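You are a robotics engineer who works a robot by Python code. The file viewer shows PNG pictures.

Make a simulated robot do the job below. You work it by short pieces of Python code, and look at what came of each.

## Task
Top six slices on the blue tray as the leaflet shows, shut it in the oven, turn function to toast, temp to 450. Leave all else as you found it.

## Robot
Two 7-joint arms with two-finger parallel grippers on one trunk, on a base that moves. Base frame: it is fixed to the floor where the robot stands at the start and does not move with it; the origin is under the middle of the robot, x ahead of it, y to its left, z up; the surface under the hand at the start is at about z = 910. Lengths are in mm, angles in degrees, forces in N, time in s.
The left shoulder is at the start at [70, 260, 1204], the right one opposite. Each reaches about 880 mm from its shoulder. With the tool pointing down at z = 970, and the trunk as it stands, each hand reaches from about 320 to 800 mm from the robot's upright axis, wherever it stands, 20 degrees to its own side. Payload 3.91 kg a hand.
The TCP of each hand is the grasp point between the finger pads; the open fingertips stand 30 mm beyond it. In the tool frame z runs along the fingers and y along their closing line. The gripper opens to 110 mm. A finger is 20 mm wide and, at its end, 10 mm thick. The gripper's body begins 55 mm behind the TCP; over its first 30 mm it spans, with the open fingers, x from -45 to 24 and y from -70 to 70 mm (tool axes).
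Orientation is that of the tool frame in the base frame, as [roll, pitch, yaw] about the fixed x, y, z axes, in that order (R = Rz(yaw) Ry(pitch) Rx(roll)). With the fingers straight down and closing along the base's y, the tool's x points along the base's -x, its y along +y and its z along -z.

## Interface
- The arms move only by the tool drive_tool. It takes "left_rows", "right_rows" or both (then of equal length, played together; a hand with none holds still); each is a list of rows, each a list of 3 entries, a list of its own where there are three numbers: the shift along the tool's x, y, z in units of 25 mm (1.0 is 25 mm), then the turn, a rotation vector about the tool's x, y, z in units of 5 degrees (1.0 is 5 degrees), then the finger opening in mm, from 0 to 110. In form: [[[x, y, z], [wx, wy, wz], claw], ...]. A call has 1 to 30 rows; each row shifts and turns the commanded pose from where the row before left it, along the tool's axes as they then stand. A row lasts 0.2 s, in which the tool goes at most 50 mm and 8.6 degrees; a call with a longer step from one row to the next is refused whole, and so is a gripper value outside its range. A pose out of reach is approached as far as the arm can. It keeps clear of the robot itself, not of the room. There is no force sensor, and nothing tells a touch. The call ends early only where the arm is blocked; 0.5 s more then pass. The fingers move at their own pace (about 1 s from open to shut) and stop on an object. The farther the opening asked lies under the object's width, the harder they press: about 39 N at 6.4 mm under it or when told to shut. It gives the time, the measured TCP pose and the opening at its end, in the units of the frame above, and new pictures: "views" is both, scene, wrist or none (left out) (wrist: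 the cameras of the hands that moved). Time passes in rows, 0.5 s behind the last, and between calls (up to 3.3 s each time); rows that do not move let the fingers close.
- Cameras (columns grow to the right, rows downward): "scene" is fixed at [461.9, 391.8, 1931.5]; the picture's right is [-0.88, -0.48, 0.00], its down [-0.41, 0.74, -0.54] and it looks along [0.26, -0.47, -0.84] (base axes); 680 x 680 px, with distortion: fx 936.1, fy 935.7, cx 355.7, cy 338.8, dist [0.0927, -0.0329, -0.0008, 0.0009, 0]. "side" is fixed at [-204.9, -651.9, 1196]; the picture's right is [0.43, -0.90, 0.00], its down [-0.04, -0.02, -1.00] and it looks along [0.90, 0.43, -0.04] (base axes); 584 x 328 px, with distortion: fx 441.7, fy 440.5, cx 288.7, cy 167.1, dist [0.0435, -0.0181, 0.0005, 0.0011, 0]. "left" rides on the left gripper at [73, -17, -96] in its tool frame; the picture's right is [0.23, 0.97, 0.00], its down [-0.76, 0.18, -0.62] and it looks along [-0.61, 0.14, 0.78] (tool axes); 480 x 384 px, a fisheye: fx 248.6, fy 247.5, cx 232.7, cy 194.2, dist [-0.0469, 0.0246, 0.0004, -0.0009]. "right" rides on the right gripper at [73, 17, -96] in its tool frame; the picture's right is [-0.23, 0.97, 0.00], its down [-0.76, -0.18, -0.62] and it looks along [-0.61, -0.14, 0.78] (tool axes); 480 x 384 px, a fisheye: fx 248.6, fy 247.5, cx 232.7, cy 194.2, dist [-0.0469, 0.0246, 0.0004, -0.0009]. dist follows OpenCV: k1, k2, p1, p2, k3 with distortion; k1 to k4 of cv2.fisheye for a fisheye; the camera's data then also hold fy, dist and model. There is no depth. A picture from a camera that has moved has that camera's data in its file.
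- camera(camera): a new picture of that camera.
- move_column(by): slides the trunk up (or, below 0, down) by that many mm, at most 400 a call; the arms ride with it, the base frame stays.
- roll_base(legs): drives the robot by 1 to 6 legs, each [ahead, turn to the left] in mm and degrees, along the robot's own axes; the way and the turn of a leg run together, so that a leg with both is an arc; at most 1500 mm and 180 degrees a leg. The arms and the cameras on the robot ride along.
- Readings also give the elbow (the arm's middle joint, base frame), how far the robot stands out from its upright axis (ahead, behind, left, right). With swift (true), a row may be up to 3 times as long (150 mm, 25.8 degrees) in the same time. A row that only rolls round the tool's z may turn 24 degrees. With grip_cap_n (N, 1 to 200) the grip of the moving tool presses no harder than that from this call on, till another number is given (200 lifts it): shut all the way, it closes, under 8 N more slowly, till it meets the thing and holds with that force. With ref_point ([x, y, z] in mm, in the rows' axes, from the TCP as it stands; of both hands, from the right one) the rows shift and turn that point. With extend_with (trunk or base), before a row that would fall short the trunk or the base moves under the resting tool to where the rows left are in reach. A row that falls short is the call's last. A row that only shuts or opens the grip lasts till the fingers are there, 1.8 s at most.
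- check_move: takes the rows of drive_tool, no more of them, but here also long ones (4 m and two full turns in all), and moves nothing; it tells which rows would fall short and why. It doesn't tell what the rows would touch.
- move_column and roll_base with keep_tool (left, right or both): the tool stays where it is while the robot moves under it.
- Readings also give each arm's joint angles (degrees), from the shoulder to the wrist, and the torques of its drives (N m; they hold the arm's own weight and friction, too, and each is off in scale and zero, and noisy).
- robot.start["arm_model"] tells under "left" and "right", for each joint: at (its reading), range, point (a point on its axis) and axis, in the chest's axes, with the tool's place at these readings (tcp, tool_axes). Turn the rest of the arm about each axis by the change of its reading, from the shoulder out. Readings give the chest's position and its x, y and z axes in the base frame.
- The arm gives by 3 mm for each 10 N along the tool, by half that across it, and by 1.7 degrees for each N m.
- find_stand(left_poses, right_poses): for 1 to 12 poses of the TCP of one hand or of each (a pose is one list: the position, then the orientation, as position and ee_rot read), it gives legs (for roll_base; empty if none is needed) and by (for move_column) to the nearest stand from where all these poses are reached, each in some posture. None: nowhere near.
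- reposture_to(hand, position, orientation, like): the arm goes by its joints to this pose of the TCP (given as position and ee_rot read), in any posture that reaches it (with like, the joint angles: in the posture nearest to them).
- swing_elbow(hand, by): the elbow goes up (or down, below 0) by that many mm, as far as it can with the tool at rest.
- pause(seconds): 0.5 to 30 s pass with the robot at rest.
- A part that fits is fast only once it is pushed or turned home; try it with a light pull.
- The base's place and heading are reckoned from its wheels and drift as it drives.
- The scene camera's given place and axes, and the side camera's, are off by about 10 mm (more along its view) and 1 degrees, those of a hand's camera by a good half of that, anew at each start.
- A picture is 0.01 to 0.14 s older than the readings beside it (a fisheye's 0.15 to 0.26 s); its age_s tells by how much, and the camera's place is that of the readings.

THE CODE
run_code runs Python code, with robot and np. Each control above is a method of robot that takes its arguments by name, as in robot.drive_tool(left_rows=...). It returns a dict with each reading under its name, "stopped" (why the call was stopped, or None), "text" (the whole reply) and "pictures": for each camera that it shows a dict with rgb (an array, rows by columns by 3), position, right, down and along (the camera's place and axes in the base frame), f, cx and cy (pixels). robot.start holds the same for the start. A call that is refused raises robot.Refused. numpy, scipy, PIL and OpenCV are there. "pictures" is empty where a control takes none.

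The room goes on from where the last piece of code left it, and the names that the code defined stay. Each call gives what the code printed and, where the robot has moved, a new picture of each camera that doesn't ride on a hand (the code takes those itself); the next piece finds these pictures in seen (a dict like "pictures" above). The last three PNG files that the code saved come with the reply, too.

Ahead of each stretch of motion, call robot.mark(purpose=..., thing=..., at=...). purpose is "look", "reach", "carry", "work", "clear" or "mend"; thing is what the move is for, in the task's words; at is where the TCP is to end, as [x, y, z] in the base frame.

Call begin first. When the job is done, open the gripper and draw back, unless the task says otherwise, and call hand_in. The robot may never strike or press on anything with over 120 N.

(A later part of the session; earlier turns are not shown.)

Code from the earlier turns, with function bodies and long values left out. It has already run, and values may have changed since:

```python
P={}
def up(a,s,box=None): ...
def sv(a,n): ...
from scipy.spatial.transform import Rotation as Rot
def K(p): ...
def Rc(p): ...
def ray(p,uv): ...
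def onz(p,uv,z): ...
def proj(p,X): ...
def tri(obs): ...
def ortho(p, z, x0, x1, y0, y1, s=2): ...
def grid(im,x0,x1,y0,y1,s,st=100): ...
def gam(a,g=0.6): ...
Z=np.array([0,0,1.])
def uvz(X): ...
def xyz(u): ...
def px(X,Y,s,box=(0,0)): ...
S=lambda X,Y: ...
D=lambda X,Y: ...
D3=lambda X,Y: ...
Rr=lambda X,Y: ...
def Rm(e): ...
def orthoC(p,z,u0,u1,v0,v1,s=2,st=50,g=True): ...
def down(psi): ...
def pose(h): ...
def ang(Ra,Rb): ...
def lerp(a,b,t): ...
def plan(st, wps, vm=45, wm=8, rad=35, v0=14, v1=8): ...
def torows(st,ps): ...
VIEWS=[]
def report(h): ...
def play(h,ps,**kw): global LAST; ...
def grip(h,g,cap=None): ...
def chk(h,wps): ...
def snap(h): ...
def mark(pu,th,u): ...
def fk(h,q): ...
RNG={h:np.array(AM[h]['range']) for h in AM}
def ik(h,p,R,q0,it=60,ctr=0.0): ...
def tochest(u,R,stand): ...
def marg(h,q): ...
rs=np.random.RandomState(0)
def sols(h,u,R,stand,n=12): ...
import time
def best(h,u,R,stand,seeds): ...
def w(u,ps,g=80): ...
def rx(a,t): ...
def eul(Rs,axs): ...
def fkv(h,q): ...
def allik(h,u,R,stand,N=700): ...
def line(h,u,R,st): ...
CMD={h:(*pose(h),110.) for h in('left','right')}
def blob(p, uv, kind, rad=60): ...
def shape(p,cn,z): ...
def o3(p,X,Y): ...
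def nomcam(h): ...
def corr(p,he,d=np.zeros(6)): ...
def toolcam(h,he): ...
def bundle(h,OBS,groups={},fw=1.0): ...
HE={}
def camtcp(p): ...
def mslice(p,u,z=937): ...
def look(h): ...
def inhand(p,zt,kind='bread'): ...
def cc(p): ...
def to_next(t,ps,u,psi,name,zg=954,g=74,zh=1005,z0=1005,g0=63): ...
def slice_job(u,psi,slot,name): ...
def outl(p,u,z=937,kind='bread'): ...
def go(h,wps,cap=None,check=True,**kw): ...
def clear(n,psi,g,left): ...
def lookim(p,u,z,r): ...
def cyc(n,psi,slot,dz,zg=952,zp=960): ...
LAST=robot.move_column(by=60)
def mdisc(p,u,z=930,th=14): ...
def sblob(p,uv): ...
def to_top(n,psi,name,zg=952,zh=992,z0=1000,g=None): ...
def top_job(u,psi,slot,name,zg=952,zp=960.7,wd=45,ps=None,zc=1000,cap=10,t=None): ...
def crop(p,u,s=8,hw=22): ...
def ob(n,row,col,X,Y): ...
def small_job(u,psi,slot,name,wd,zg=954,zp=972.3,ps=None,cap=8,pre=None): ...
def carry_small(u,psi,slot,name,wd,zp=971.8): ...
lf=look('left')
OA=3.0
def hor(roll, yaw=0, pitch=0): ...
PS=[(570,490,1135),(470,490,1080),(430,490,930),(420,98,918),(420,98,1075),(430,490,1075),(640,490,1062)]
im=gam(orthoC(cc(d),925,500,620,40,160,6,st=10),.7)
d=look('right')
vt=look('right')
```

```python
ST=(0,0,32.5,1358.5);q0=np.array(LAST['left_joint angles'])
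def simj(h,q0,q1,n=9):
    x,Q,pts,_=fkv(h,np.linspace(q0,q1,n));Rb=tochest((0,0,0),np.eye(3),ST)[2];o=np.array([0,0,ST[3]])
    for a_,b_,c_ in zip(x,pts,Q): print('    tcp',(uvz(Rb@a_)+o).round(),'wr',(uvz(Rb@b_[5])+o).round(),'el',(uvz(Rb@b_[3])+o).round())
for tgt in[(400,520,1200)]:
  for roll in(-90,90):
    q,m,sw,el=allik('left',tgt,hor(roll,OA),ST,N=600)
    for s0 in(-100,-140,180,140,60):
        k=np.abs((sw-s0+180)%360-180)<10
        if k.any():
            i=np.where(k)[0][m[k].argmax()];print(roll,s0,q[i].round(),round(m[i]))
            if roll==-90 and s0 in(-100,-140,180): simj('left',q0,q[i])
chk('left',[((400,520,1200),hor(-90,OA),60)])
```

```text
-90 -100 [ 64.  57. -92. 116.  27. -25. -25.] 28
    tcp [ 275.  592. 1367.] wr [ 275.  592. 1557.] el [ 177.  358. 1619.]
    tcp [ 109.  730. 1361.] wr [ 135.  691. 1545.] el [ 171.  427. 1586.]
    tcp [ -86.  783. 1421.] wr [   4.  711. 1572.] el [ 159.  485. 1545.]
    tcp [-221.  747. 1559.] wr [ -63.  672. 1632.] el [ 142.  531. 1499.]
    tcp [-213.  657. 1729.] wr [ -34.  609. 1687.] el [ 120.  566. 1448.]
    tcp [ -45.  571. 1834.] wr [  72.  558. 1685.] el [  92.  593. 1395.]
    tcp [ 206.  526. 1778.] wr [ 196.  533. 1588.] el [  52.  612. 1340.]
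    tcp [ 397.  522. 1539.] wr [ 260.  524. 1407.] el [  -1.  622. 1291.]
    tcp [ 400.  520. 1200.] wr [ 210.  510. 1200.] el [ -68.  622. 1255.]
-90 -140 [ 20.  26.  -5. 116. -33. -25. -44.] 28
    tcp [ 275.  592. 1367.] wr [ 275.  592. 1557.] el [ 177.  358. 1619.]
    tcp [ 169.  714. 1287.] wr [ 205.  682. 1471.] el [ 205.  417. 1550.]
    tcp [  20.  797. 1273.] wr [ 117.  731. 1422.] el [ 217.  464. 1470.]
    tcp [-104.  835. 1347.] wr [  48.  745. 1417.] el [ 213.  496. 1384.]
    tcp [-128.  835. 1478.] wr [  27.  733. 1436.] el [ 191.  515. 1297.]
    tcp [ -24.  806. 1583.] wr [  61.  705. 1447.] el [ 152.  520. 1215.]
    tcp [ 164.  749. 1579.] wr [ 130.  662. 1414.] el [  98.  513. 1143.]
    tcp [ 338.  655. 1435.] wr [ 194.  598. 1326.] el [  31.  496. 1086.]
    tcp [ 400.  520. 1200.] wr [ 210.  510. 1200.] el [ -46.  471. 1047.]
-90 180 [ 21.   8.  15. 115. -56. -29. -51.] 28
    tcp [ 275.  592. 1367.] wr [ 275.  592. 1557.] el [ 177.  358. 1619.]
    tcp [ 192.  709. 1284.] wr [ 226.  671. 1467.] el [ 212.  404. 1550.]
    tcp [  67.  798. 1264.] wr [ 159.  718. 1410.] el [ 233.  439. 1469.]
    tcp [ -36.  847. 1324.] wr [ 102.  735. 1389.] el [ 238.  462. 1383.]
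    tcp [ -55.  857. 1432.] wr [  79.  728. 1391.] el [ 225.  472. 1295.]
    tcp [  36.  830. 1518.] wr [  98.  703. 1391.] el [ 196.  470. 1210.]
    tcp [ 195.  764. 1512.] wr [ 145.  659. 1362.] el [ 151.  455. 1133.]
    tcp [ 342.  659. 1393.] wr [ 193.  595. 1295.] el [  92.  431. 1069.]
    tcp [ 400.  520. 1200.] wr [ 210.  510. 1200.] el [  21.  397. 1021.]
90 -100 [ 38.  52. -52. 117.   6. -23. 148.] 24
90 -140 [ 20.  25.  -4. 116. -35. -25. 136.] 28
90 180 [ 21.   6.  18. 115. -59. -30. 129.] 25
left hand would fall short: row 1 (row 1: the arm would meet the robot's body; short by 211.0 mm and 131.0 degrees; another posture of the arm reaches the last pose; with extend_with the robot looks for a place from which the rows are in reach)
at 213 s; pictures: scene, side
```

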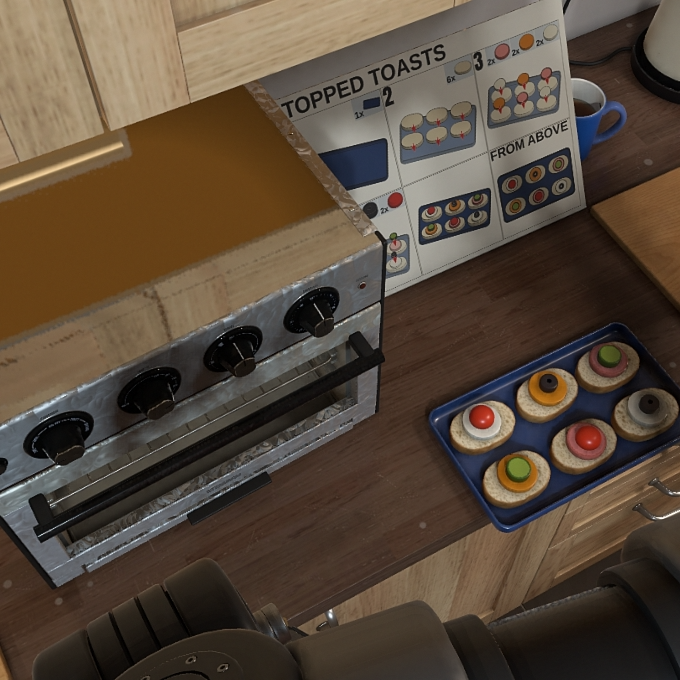

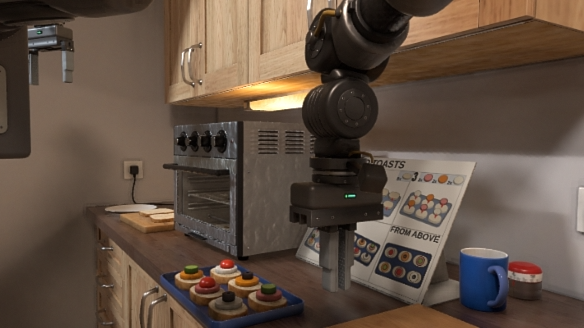

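```python
tgt=(345,545,1210);R=hor(-90,OA)
q,m,sw,el=allik('left',tgt,R,ST,N=800);k=np.abs((sw+150+180)%360-180)<8;i=np.where(k)[0][m[k].argmax()];print(q[i],el[i])
mark('reach','oven door handle',(575,490,1135))
try:
    LAST=robot.reposture_to(hand='left',position=xyz(tgt).tolist(),orientation=Rot.from_matrix(R).as_euler('xyz',degrees=True).tolist(),like=q[i].tolist())
    CMD['left']=(xyz(tgt),R,110.);report('left');report('right');print(LAST['chest position'])
    l1=look('left');sv(gam(up(l1['rgb'],3),.8),'a.png')
except robot.Refused as e: print(e)
```

```text
[ 16.3  21.4  14.7 120.6 -53.4 -22.5 -39.3] [ -51.7  447.8 1031.7]
it found no way there; nothing moved
at 213 s; pictures: scene, side
```

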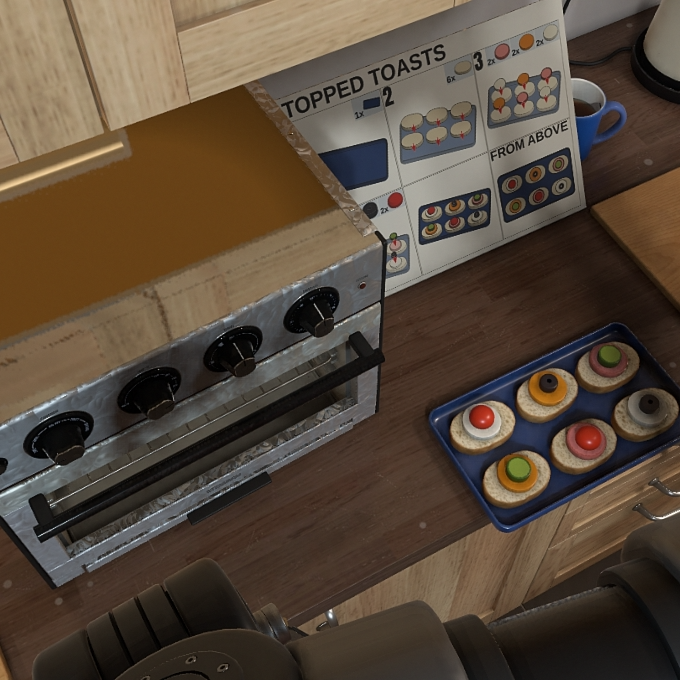

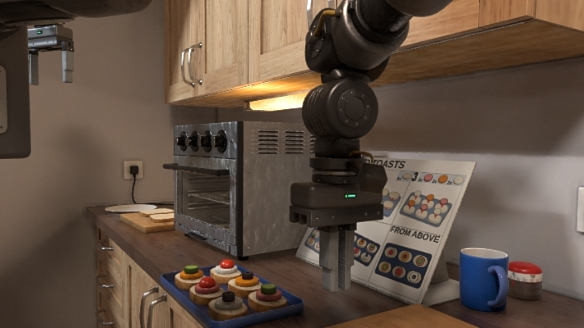

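```python
def swv(h,q):
    pts=fkv(h,np.array([q],float))[2];n=pts[:,5]-pts[:,1];n/=np.linalg.norm(n,axis=1)[:,None];b=Z-n*n[:,2:];b/=np.linalg.norm(b,axis=1)[:,None]
    E=pts[:,3]-pts[:,1];return np.degrees(np.arctan2((E*np.cross(n,b)).sum(1),(E*b).sum(1)))[0]
print(swv('left',q0),uvz(CMD['left'][1].T))
print(' '*30+'|'+' '*36+'0')
Rs=CMD['left'][1];ps_=uvz(CMD['left'][0])
def ln(u,R,t=''): print('%-30s|%s|'%(str(np.round(u).astype(int).tolist())+t,line('left',u,R,ST)))
ln(ps_,Rs)
for u in[(275,591,1250),(275,591,1150),(330,620,1050)]: ln(u,Rs,' down')
for pit in(60,30,0):
    for u in[(330,620,1350),(400,620,1200),(400,750,1200)]: ln(u,hor(180,20,pit),' r180 p%d'%pit)
for u in PS: ln(u,hor(-90,OA),' r-90')
for u in PS: ln(u,hor(90,OA),' r90')
```

```text
35.40865967566245 [[-0.8 -0.5  0. ]
 [-0.5  0.8  0. ]
 [-0.   0.  -1. ]]
                              |                                    0
[276, 591, 1369]              |                            0 0        01320                            |
[275, 591, 1250] down         |                        0123 0           00 1100                        |
[275, 591, 1150] down         |                       0123010            00 10 0                       |
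[330, 620, 1050] down         |                      012344310         00 222 1 0                      |
[330, 620, 1350] r180 p60     |                   0123553100          0                                |
[400, 620, 1200] r180 p60     |                 012346775320                 000                       |
[400, 750, 1200] r180 p60     |00             00112345675531           0 23 3 1000             01233321|
[330, 620, 1350] r180 p30     |             01345666665543200       00233220                           |
[400, 620, 1200] r180 p30     |     0012345678999888865212110          011100                 01231    |
[400, 750, 1200] r180 p30     |2 33344556778999999999753111110       0010    001 22 2223333333455433222|
[330, 620, 1350] r180 p0      | 012455444444444444443444432200              01             01110       |
[400, 620, 1200] r180 p0      |7888888888888888888986420                    00              00112234456|
[400, 750, 1200] r180 p0      |89999999999999999999985420            0022 10 1332223333 222233344556778|
[570, 490, 1135] r-90         |56678899999999999999765320               0                       0112334|
[470, 490, 1080] r-90         |67789999999999999998754210                                      00123345|
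[430, 490, 930] r-90          |6678999999999999997755420                1 11               001112233445|
[420, 98, 918] r-90           |445544432100                                                  0112233444|
[420, 98, 1075] r-90          |445543210            0000                                      001223344|
[430, 490, 1075] r-90         |6778999999999999999976421                                      001123445|
[640, 490, 1062] r-90         |4455667778888888888764310                 00                 00001122233|
[570, 490, 1135] r90          |556789999998765432100   00               0                       0112334|
[470, 490, 1080] r90          |67789999999998766544321100                                      00123345|
[430, 490, 930] r90           |667899999999987654322100                00221               001112223445|
[420, 98, 918] r90            |4 444432210                                                   0112233444|
[420, 98, 1075] r90           |445543210            0000                                      001223344|
[430, 490, 1075] r90          |6779999999999987766544321                                      001123345|
[640, 490, 1062] r90          |44556677788764320   12220                 00                  00 1122233|
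at 213 s; pictures: none, as the robot has not moved
```

```python
for uv in[(1170,270),(1185,295),(900,495),(1440,480)]: print('floor',uvz(onz(lf,px(*uv,3),0)))
print('post top',uvz(tri([(lf,px(1032,48,3)),(cc(vt),px(782,331,2)),(cc(VIEWS[2]),px(1302,148,3))])[0]),tri([(lf,px(1032,48,3)),(cc(vt),px(782,331,2)),(cc(VIEWS[2]),px(1302,148,3))])[1])
print('wood',uvz(tri([(lf,px(1340,95,3)),(P['left'],px(928,100,2))])[0]))
Rb=tochest((0,0,0),np.eye(3),ST)[2];o=np.array([0,0,ST[3]]);lo,hi=RNG['left'].T
goal=np.array([450,510,1170.]);Rg=hor(-90,OA)
def evalq(Q1):
    n=13;T=np.linspace(0,1,n);qq=(q0[None,None]*(1-T)[None,:,None]+Q1[:,None]*T[None,:,None]).reshape(-1,7)
    x,Q,pts,_=fkv('left',qq);x=(uvz(x@Rb.T)+o).reshape(-1,n,3);Qe=(Rb@Q).reshape(-1,n,3,3)[:,-1];pp=(uvz(pts@Rb.T)+o).reshape(-1,n,7,3)
    a_,b_=x[:,:1],x[:,-1:];d=b_-a_;t=np.clip(((x-a_)*d).sum(2)/(d*d).sum(2),0,1);dev=np.linalg.norm(x-a_-t[...,None]*d,axis=2).max(1)
    sink=np.minimum(a_[:,0,2],b_[:,0,2])-x[...,2].min(1);L=np.linalg.norm(np.diff(x,axis=1),axis=2).sum(1)
    an=np.degrees(np.linalg.norm(Rot.from_matrix(Qe@Rg.T).as_rotvec(),axis=1))
    pen=np.maximum(dev-150,0)+np.maximum(sink-30,0)+np.maximum(x[...,0].max(1)-500,0)+np.maximum(x[...,1].max(1)-850,0)+np.maximum(1050-x[...,2].min(1),0)
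    return L+np.linalg.norm(x[:,-1]-goal,axis=1)+2*an+10*pen,x,Qe,dev,an
for j3max in(60,30,0):
    l2,h2=lo+15,hi-15;h2[2]=j3max;Q1=rs.uniform(l2,h2,(3000,7))
    for it in range(14):
        c_=evalq(Q1)[0];el_=Q1[np.argsort(c_)[:80]];Q1=np.clip(np.r_[el_,el_[rs.randint(80,size=1500)]+rs.randn(1500,7)*(el_.std(0)*.7+1)],l2,h2)
    c_,x,Qe,dev,an=evalq(Q1);i=c_.argmin();print(j3max,Q1[i].round(),round(c_[i]),'dev',round(dev[i]),'ang',round(an[i]),'sw',round(swv('left',Q1[i])),'z axis',np.round(uvz(Qe[i][:,2]),2).tolist());simj('left',q0,Q1[i],5)
```

```text
floor [-354.4 1471.9    0. ]
floor [-361.  1551.8    0. ]
floor [ 515.5 1517.6    0. ]
floor [-1138.4  2865.4     0. ]
post top [-357.2  879.   -15.7] [2.8, 2.4, 4.7]
wood [ -31.6  716.9 1159.6]
60 [  74.   -8.   60.   72.   69. -100.  131.] 584 dev 99 ang 16 sw 106 z axis [0.96, 0.0, -0.27]
    tcp [ 275.  592. 1367.] wr [ 275.  592. 1557.] el [ 177.  358. 1619.]
    tcp [ 325.  691. 1306.] wr [ 263.  650. 1481.] el [ 219.  397. 1544.]
    tcp [ 359.  766. 1282.] wr [ 249.  686. 1415.] el [ 246.  423. 1458.]
    tcp [ 399.  774. 1270.] wr [ 244.  704. 1354.] el [ 254.  435. 1366.]
    tcp [ 433.  705. 1238.] wr [ 250.  704. 1289.] el [ 244.  433. 1272.]
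30 [ 65.  -8.  30.  81.  69. -67. 157.] 800 dev 150 ang 54 sw 135 z axis [0.57, 0.58, -0.58]
    tcp [ 275.  592. 1367.] wr [ 275.  592. 1557.] el [ 177.  358. 1619.]
    tcp [ 257.  711. 1303.] wr [ 239.  660. 1485.] el [ 224.  401. 1533.]
    tcp [ 244.  802. 1290.] wr [ 217.  690. 1441.] el [ 251.  425. 1434.]
    tcp [ 291.  828. 1291.] wr [ 232.  687. 1403.] el [ 256.  430. 1328.]
    tcp [ 389.  762. 1232.] wr [ 281.  653. 1344.] el [ 236.  414. 1221.]
0 [ 114.   16.    0.   17.   69. -100.  157.] 1157 dev 150 ang 55 sw 98 z axis [0.58, 0.26, -0.77]
    tcp [ 275.  592. 1367.] wr [ 275.  592. 1557.] el [ 177.  358. 1619.]
    tcp [ 267.  772. 1498.] wr [ 198.  669. 1642.] el [ 164.  410. 1606.]
    tcp [ 268.  832. 1637.] wr [ 165.  689. 1708.] el [ 151.  451. 1588.]
    tcp [ 321.  811. 1648.] wr [ 187.  699. 1723.] el [ 141.  485. 1565.]
    tcp [ 330.  784. 1525.] wr [ 219.  735. 1671.] el [ 134.  515. 1535.]
at 213 s; pictures: none, as the robot has not moved
```

```python
def evalq(Q1):
    n=13;T=np.linspace(0,1,n);qq=(q0[None,None]*(1-T)[None,:,None]+Q1[:,None]*T[None,:,None]).reshape(-1,7)
    x,Q,pts,_=fkv('left',qq);x=(uvz(x@Rb.T)+o).reshape(-1,n,3);Qe=(Rb@Q).reshape(-1,n,3,3)[:,-1]
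    a_,b_=x[:,:1],x[:,-1:];d=b_-a_;t=np.clip(((x-a_)*d).sum(2)/(d*d).sum(2),0,1);dev=np.linalg.norm(x-a_-t[...,None]*d,axis=2).max(1)
    sink=np.minimum(a_[:,0,2],b_[:,0,2])-x[...,2].min(1);L=np.linalg.norm(np.diff(x,axis=1),axis=2).sum(1)
    an=np.degrees(np.linalg.norm(Rot.from_matrix(Qe@Rg.T).as_rotvec(),axis=1))
    pen=np.maximum(dev-165,0)+np.maximum(sink-35,0)+np.maximum(x[...,0].max(1)-430,0)+np.maximum(x[...,1].max(1)-980,0)+np.maximum(1050-x[...,2].min(1),0)
    return L+np.linalg.norm(x[:,-1]-goal,axis=1)+2*an+10*pen,x,Qe,dev,an
CAND=[]
for j3max in(60,40,20,0):
    l2,h2=lo+12,hi-12;h2[2]=j3max;l2[4:7]=[-65,-50,-110];h2[4:7]=[50,50,20];Q1=rs.uniform(l2,h2,(3000,7))
    for it in range(16):
        c_=evalq(Q1)[0];el_=Q1[np.argsort(c_)[:80]];Q1=np.clip(np.r_[el_,el_[rs.randint(80,size=1500)]+rs.randn(1500,7)*(el_.std(0)*.7+1)],l2,h2)
    c_,x,Qe,dev,an=evalq(Q1);i=c_.argmin();print(j3max,Q1[i].round(),round(c_[i]),'dev',round(dev[i]),'ang',round(an[i]),'sw',round(swv('left',Q1[i])),'z axis',np.round(uvz(Qe[i][:,2]),2).tolist());simj('left',q0,Q1[i],5)
    CAND.append((Q1[i].copy(),x[i,-1],Qe[i]))
```

```text
60 [  79.  -11.   60.   20.   50.   50. -110.] 873 dev 123 ang 102 sw 66 z axis [-0.25, 0.97, -0.06]
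    tcp [ 275.  592. 1367.] wr [ 275.  592. 1557.] el [ 177.  358. 1619.]
    tcp [ 265.  702. 1351.] wr [ 314.  641. 1524.] el [ 219.  391. 1550.]
    tcp [ 285.  774. 1343.] wr [ 371.  660. 1468.] el [ 247.  412. 1471.]
    tcp [ 347.  802. 1309.] wr [ 434.  645. 1370.] el [ 260.  421. 1386.]
    tcp [ 428.  779. 1213.] wr [ 475.  595. 1224.] el [ 258.  418. 1299.]
40 [ 68. -11.  40.  22.  50.  50. -97.] 913 dev 162 ang 96 sw 90 z axis [-0.16, 0.96, 0.22]
    tcp [ 275.  592. 1367.] wr [ 275.  592. 1557.] el [ 177.  358. 1619.]
    tcp [ 243.  717. 1351.] wr [ 305.  651. 1518.] el [ 224.  395. 1538.]
    tcp [ 255.  791. 1353.] wr [ 362.  670. 1453.] el [ 253.  416. 1444.]
    tcp [ 331.  810. 1319.] wr [ 429.  648. 1334.] el [ 262.  419. 1344.]
    tcp [ 429.  768. 1198.] wr [ 458.  585. 1156.] el [ 249.  405. 1243.]
20 [ 33. -11.  20.  80.  50.  45. -66.] 1016 dev 165 ang 112 sw 150 z axis [-0.41, 0.7, 0.59]
    tcp [ 275.  592. 1367.] wr [ 275.  592. 1557.] el [ 177.  358. 1619.]
    tcp [ 154.  698. 1268.] wr [ 248.  671. 1431.] el [ 243.  408. 1487.]
    tcp [  70.  750. 1261.] wr [ 235.  695. 1338.] el [ 261.  419. 1333.]
    tcp [  97.  761. 1275.] wr [ 259.  668. 1239.] el [ 227.  391. 1183.]
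    tcp [ 212.  707. 1213.] wr [ 289.  575. 1100.] el [ 144.  327. 1061.]
0 [ 104.   10.    0.   22.   50.  -50. -110.] 1331 dev 165 ang 77 sw 128 z axis [0.26, 0.88, -0.39]
    tcp [ 275.  592. 1367.] wr [ 275.  592. 1557.] el [ 177.  358. 1619.]
    tcp [ 231.  781. 1470.] wr [ 211.  673. 1625.] el [ 177.  408. 1593.]
    tcp [ 216.  868. 1611.] wr [ 197.  694. 1685.] el [ 177.  447. 1563.]
    tcp [ 293.  878. 1661.] wr [ 247.  696. 1693.] el [ 178.  478. 1526.]
    tcp [ 366.  886. 1546.] wr [ 316.  718. 1621.] el [ 180.  504. 1481.]
at 213 s; pictures: none, as the robot has not moved
```

```python
qa=CAND[2][0];qb=np.array([16.3,21.4,14.7,120.6,-53.4,-22.5,-39.3])
mark('reach','oven door handle',(575,490,1135))
for al in(.7,.5,.3,.15,0):
    q1=qa+(qb-qa)*al;c_,x,Qe,dev,an=evalq(q1[None]);tg=x[0,-1];print(al,tg,round(dev[0]),round(an[0]))
    if tg[0]>380: continue
    try:
        LAST=robot.reposture_to(hand='left',position=xyz(tg).tolist(),orientation=Rot.from_matrix(Qe[0]).as_euler('xyz',degrees=True).tolist(),like=q1.tolist())
        CMD['left']=(xyz(tg),Rot.from_matrix(Qe[0]).as_matrix(),110.);report('left');report('right');print(LAST['chest position']);break
    except robot.Refused as e: print(e)
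chk('left',[((400,540,1190),hor(-90,OA),60)]+[(u,hor(-90,OA),60) for u in PS])
```

```text
0.7 [ 342.6  638.3 1310.6] 438 40
it found no way there; nothing moved
0.5 [ 301.5  704.1 1321.5] 370 65
it found no way there; nothing moved
0.3 [ 254.1  739.3 1288.7] 267 86
it found no way there; nothing moved
0.15 [ 226.6  735.9 1249.7] 205 100
it found no way there; nothing moved
0 [ 212.   707.1 1212.7] 165 112
it found no way there; nothing moved
left hand would fall short: row 1, 2, 3, 4, 5, 6, 7, 8 (row 1: the arm would meet the robot's body; short by 213.0 mm and 131.0 degrees; another posture of the arm reaches the last pose; with extend_with the robot looks for a place from which the rows are in reach)
at 213 s; pictures: scene, side
```

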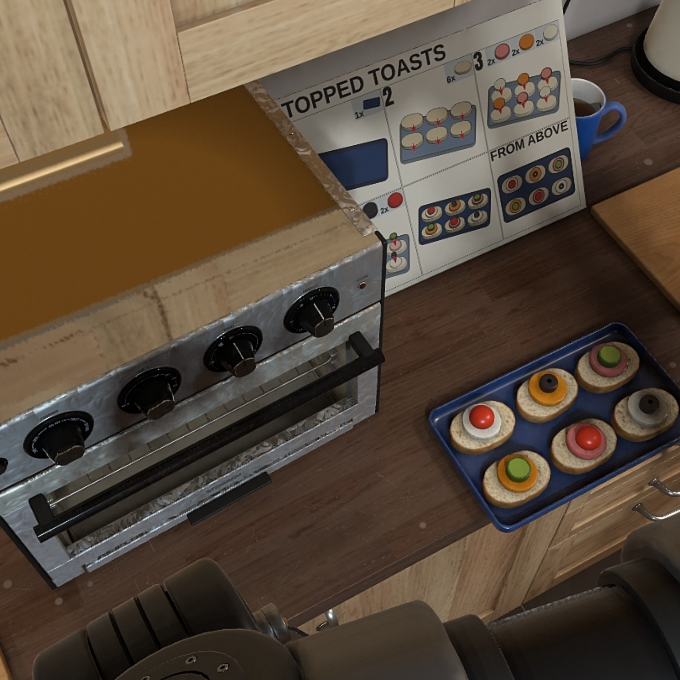

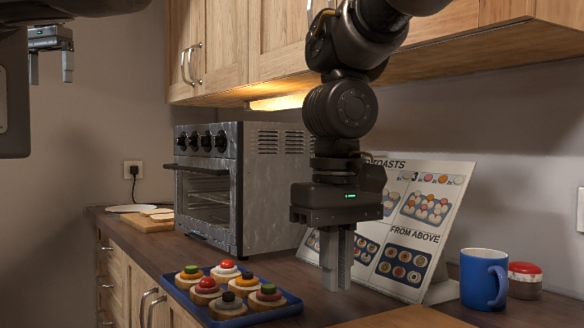

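```python
def jposes(qs,g=60):
    x,Q,pts,_=fkv('left',np.array(qs));return [(Rb@a_+o,Rot.from_matrix(Rb@b_).as_matrix(),g) for a_,b_ in zip(x,Q)]
qg=np.array([25,15,5,113,-47,-27,-42.])
res=[];t0=time.time()
for j2m in(0,20):
  for j4m in(25,60):
    for j5m,j6m in((50,30),(20,0)):
        qm=np.array([75,j2m,50,j4m,j5m,j6m,-100.]);T=np.linspace(0,1,17)[1:,None];qc=2*qm-(q0+qg)/2
        qs=(1-T)**2*q0+2*T*(1-T)*qc+T**2*qg;ps=jposes(qs);X=uvz(np.array([p[0] for p in ps]))
        tail=[(xyz(u),hor(-90,OA),60) for u in[(570,490,1135),(430,490,930),(420,98,918)]]
        try: tx=robot.check_move(left_rows=torows(CMD['left'],ps+tail))['text']
        except robot.Refused as e: tx=str(e)
        print(j2m,j4m,j5m,j6m,'L',round(np.linalg.norm(np.diff(X,axis=0),axis=1).sum()),X.min(0).round(),X.max(0).round(),tx[:190])
print(time.time()-t0)
```

```text
0 25 50 30 L 825 [ 280.  518. 1162.] [ 449.  920. 1376.] left hand would fall short: row 19 (row 19: the arm would meet the robot's body; short by 270.0 mm and 0.0 degrees; another posture of the arm reaches the last pose; with extend_with the rob
0 25 20 0 L 845 [ 302.  518. 1130.] [ 492.  880. 1396.] left hand would fall short: row 16, 17, 18, 19 (row 16: joint 2, 3, 7 at its end (1 is at the shoulder); short by 70.0 mm and 8.0 degrees; another posture of the arm reaches the last pose; w
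0 60 50 30 L 897 [ 131.  518. 1231.] [ 431.  915. 1388.] left hand would fall short: row 19 (row 19: the arm would meet the robot's body; short by 245.0 mm and 0.0 degrees; another posture of the arm reaches the last pose; with extend_with the rob
0 60 20 0 L 841 [ 230.  518. 1231.] [ 443.  952. 1393.] left hand would fall short: row 19 (row 19: the arm would meet the robot's body; short by 317.0 mm and 0.0 degrees; another posture of the arm reaches the last pose; with extend_with the rob
20 25 50 30 L 1099 [  87.  518. 1229.] [ 427. 1030. 1367.] left hand would fall short: row 19 (row 19: the arm would meet the robot's body; short by 282.0 mm and 0.0 degrees; another posture of the arm reaches the last pose; with extend_with the rob
20 25 20 0 L 1012 [ 242.  518. 1184.] [ 435. 1043. 1375.] left hand would fall short: row 19 (row 19: the arm would meet the robot's body; short by 305.0 mm and 0.0 degrees; another posture of the arm reaches the last pose; with extend_with the rob
20 60 50 30 L 1303 [ -89.  518. 1231.] [ 424.  959. 1459.] left hand would fall short: row 19 (row 19: the arm would meet the robot's body; short by 258.0 mm and 0.0 degrees; another posture of the arm reaches the last pose; with extend_with the rob
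20 60 20 0 L 1230 [   2.  518. 1231.] [ 424. 1029. 1450.] left hand would fall short: row 19 (row 19: the arm would meet the robot's body; short by 258.0 mm and 0.0 degrees; another posture of the arm reaches the last pose; with extend_with the rob
6.020496606826782
at 213 s; pictures: scene, side
```

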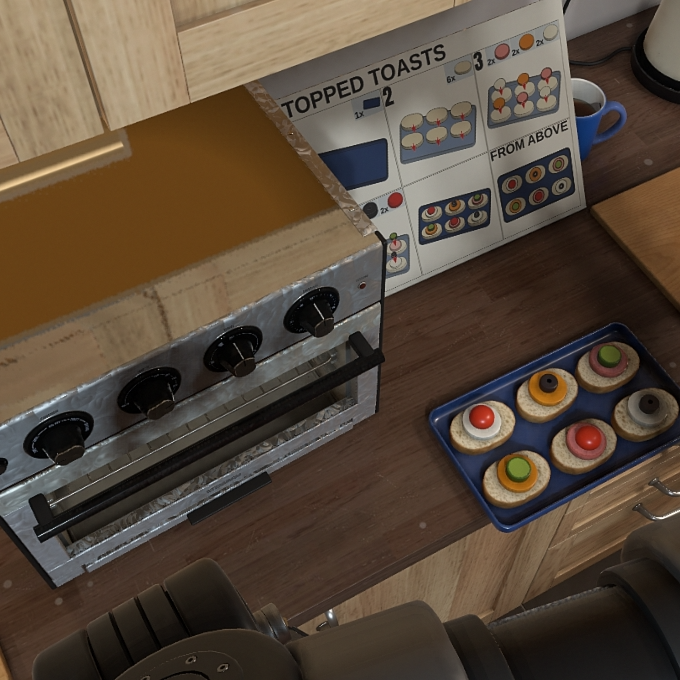

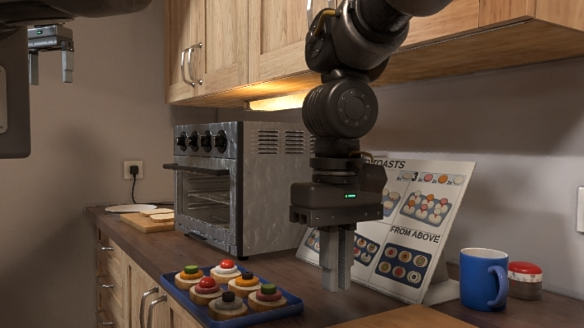

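```python
tg=(390,545,1215);p_,Q_,_=tochest(tg,hor(-90,OA),ST);qg,e_,_=ik('left',p_,Q_,qg);print(qg,e_)
qm=np.array([75,3,50,58,22,2,-100.]);T=np.linspace(0,1,17)[1:,None];qc=2*qm-(q0+qg)/2
ps=jposes((1-T)**2*q0+2*T*(1-T)*qc+T**2*qg)
wps=[(uvz(p[0]),p[1],110-50*(i+1)/16) for i,p in enumerate(ps)];wps[-1]=(tg,hor(-90,OA),60)
print(np.array([x[0] for x in wps]).round().T)
pl=plan(CMD['left'],wps,rad=0,vm=48,wm=8.3);print(len(pl))
tail=[(xyz(u),hor(-90,OA),60) for u in[(570,490,1135),(430,490,930)]]
tx=robot.check_move(left_rows=torows(CMD['left'],pl[::-1][::2][::-1]+tail))['text'];print(tx)
assert 'every' in tx
mark('reach','oven door handle',(575,490,1135))
play('left',pl);report('right')
l1=look('left');sv(gam(up(l1['rgb'],3),.8),'a.png')
```

```text
[ 21.6  20.    7.9 114.8 -48.5 -25.  -43.3] 2.4628810228732757e-07
[[ 266.  250.  233.  221.  215.  219.  230.  249.  275.  304.  336.  366.
   391.  406.  407.  390.]
 [ 683.  762.  828.  880.  920.  949.  965.  970.  962.  942.  908.  860.
   797.  722.  637.  545.]
 [1356. 1352. 1355. 1361. 1369. 1377. 1383. 1385. 1383. 1376. 1363. 1343.
  1318. 1287. 1252. 1215.]]
30
every row is in reach
left t 219.3 uvz [ 389.9  544.9 1215.8] err [-0.1 -0.1  0.8] 0.1deg grip 60.4 J [30.9, -4.5, 39.2, 111.9, -83.9, -33.9, -52.6] elb [ 107.2  363.2 1049.1] stop None
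right t 219.3 uvz [ 520.  -232.6 1050. ] err [ 0.  -2.6  0. ] 0.3deg grip 9.4 J [105.3, 82.2, -119.4, 130.7, -77.9, -7.7, 79.7] elb [ 463.4 -449.7 1370.5] stop None
  cam-tcp err [-0.3 -1.1  0.9] rot [0.05, -0.08, -0.09]
at 219 s; pictures: scene, side, a.png
```

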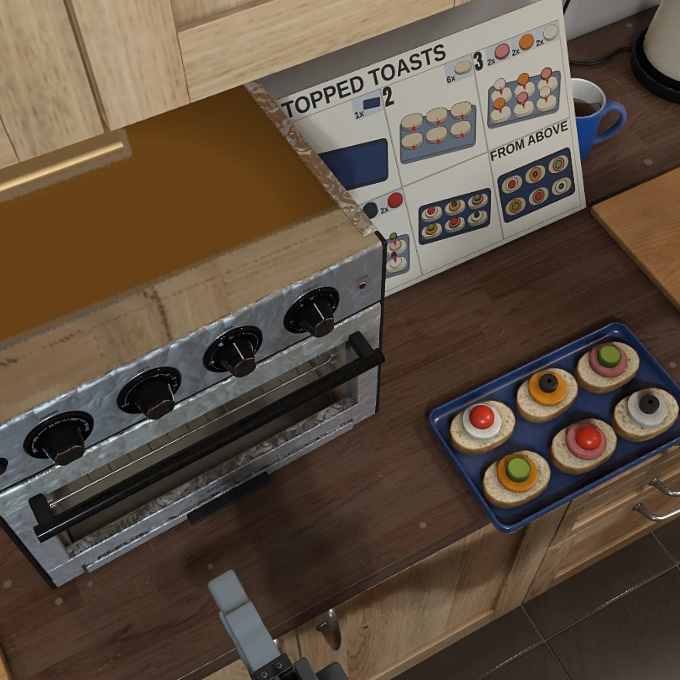

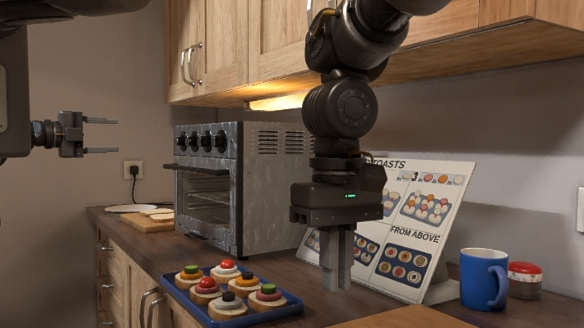

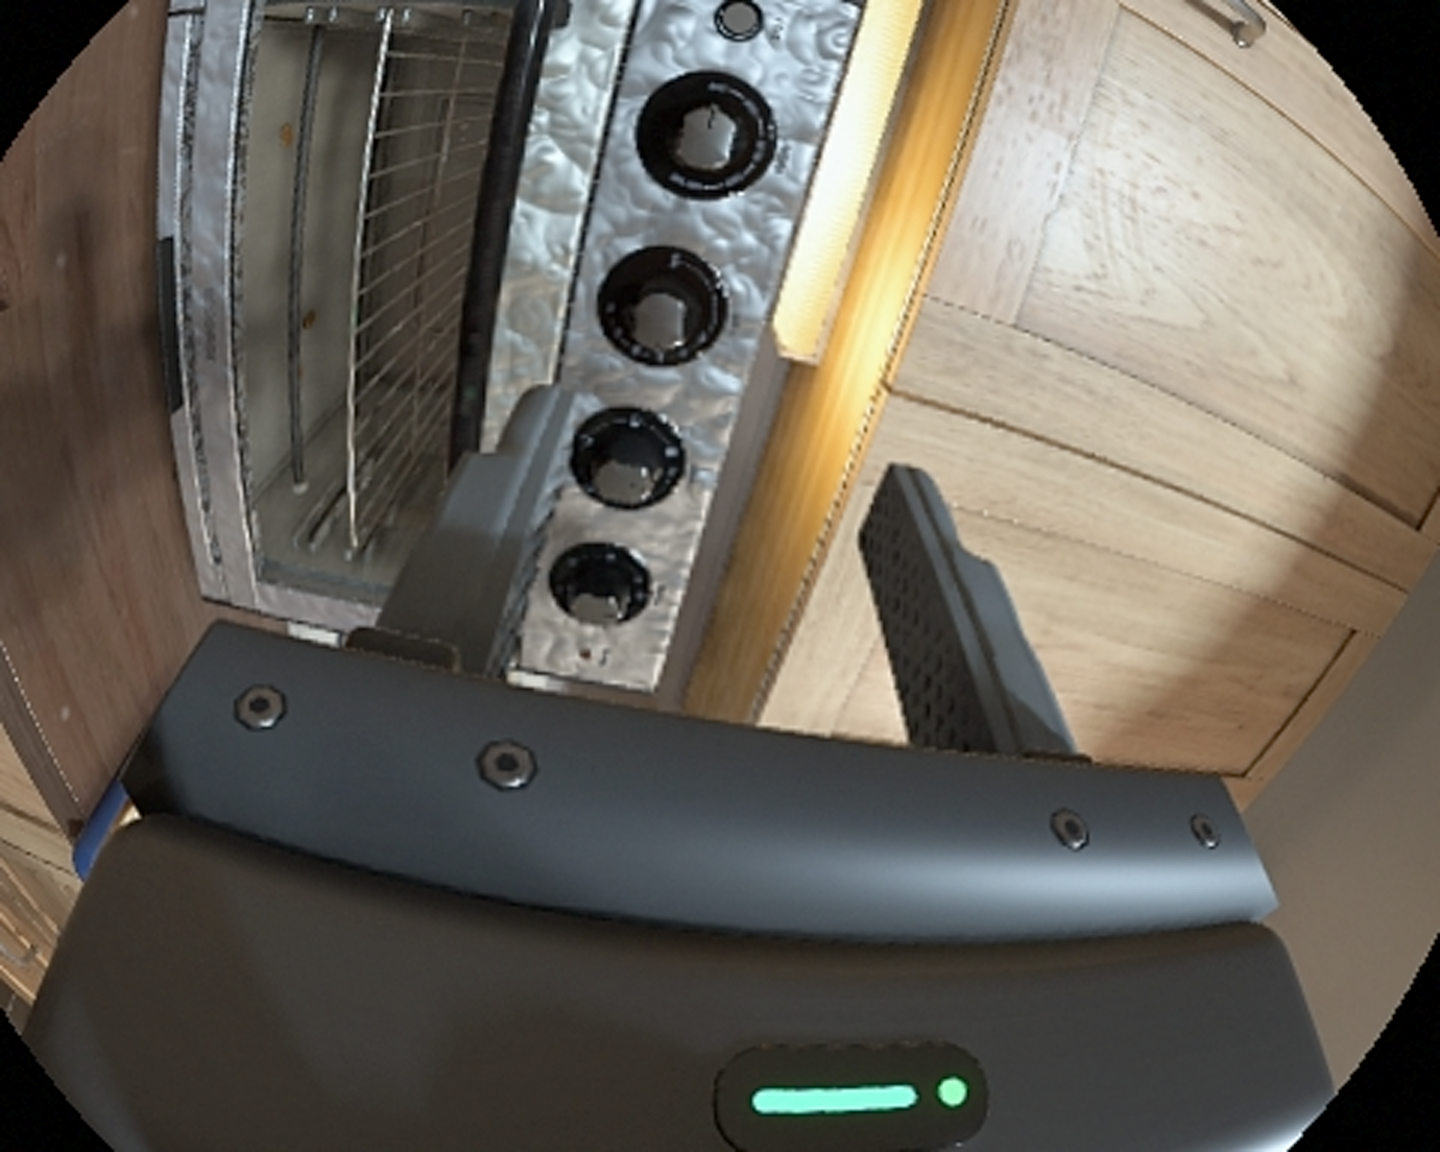

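```python
q0=np.array(LAST['left_joint angles']);tg=(465,510,1150);R=hor(-90,OA)
q,m,sw,el=allik('left',tg,R,ST,N=800);k=np.abs((sw+128+180)%360-180)<6;i=np.where(k)[0][m[k].argmax()];q1=q[i];print(q1,el[i]);simj('left',q0,q1,6)
x=evalq(q1[None])[1][0];assert x[:,0].max()<490
LAST=robot.reposture_to(hand='left',position=xyz(tg).tolist(),orientation=Rot.from_matrix(R).as_euler('xyz',degrees=True).tolist(),like=q1.tolist())
CMD['left']=(xyz(tg),R,60.);report('left');report('right')
l2=look('left');sv(gam(up(l2['rgb'],3),.8),'a.png')
chk('left',[(u,hor(-90,OA),60) for u in PS])
```

```text
[ 28.7  31.9 -33.4 103.1  -6.9 -18.5 -46.9] [ -27.5  510.6 1081.3]
    tcp [ 389.  544. 1210.] wr [ 200.  534. 1210.] el [ 106.  364. 1046.]
    tcp [ 417.  541. 1243.] wr [ 227.  535. 1234.] el [  84.  399. 1048.]
    tcp [ 443.  530. 1252.] wr [ 254.  528. 1241.] el [  60.  431. 1052.]
    tcp [ 463.  518. 1238.] wr [ 274.  516. 1227.] el [  33.  460. 1059.]
    tcp [ 472.  509. 1202.] wr [ 283.  506. 1196.] el [   4.  487. 1069.]
    tcp [ 465.  510. 1150.] wr [ 275.  500. 1150.] el [ -28.  511. 1081.]
left t 222.5 uvz [ 464.5  509.7 1149.6] err [-0.5 -0.3 -0.4] 0.3deg grip 60.4 J [37.5, 39.7, -53.1, 102.7, 7.6, -17.9, -39.5] elb [ -29.   552.2 1130.4] stop None
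right t 222.5 uvz [ 520.2 -232.6 1050. ] err [ 0.2 -2.6  0. ] 0.2deg grip 9.4 J [105.4, 82.2, -119.3, 130.8, -78.1, -7.6, 79.8] elb [ 464.7 -450.6 1369.4] stop None
  cam-tcp err [0.4 1.3 0.4] rot [-0.11, -0.04, 0.1]
every row is in reach
at 222 s; pictures: scene, side, a.png
```

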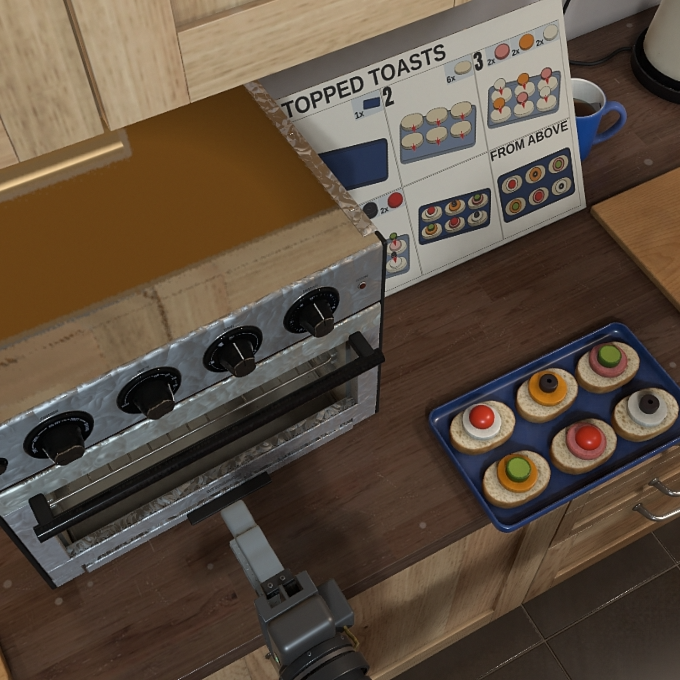

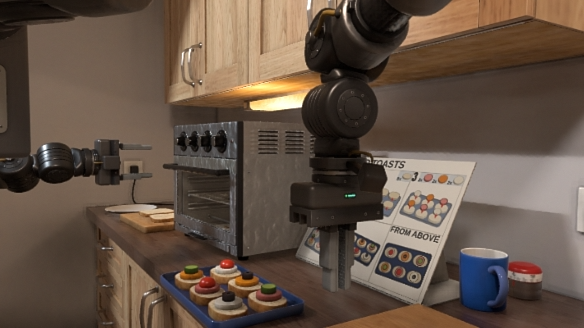

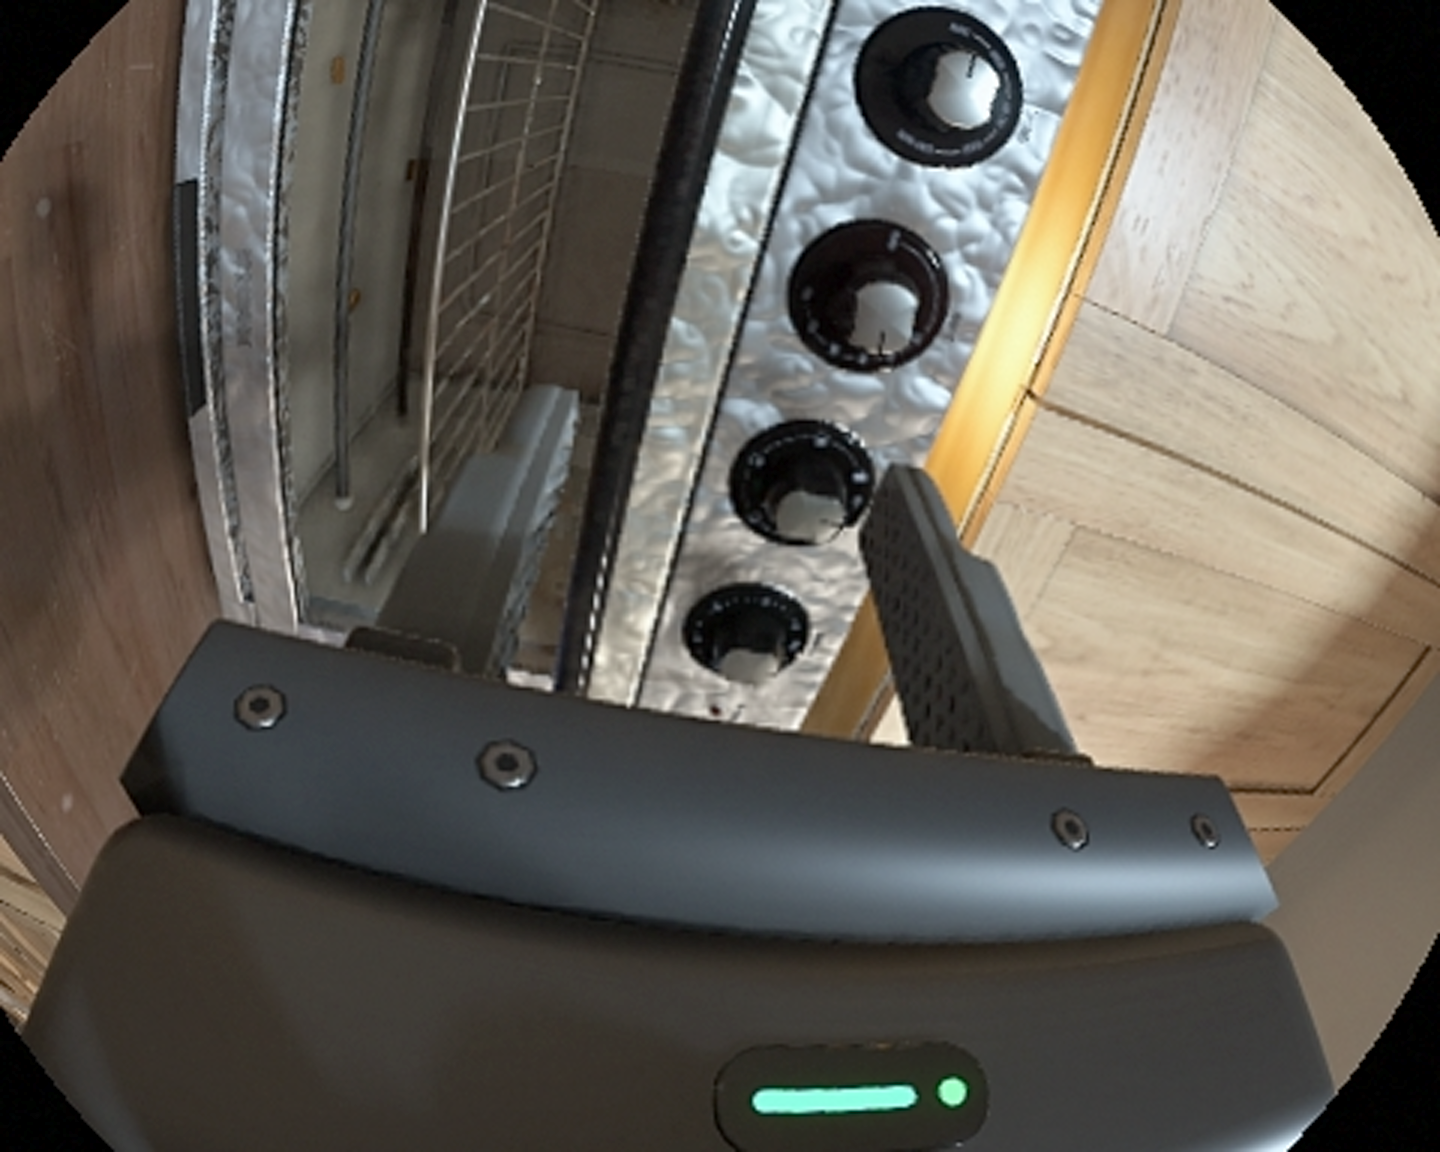

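```python
sc2=seen['scene'];sd2=seen['side']
sv(np.vstack([gam(up(lf['rgb'],6,(110,105,360,210)),.8),gam(up(l2['rgb'],6,(110,105,360,210)),.8)]),'a.png')
sv(gam(up(l1['rgb'],6,(40,0,300,240)),.7),'b.png')
sv(gam(up(l2['rgb'],5,(40,0,360,250)),.7),'c.png')
```

```text
at 222 s; pictures: a.png, b.png, c.png
```

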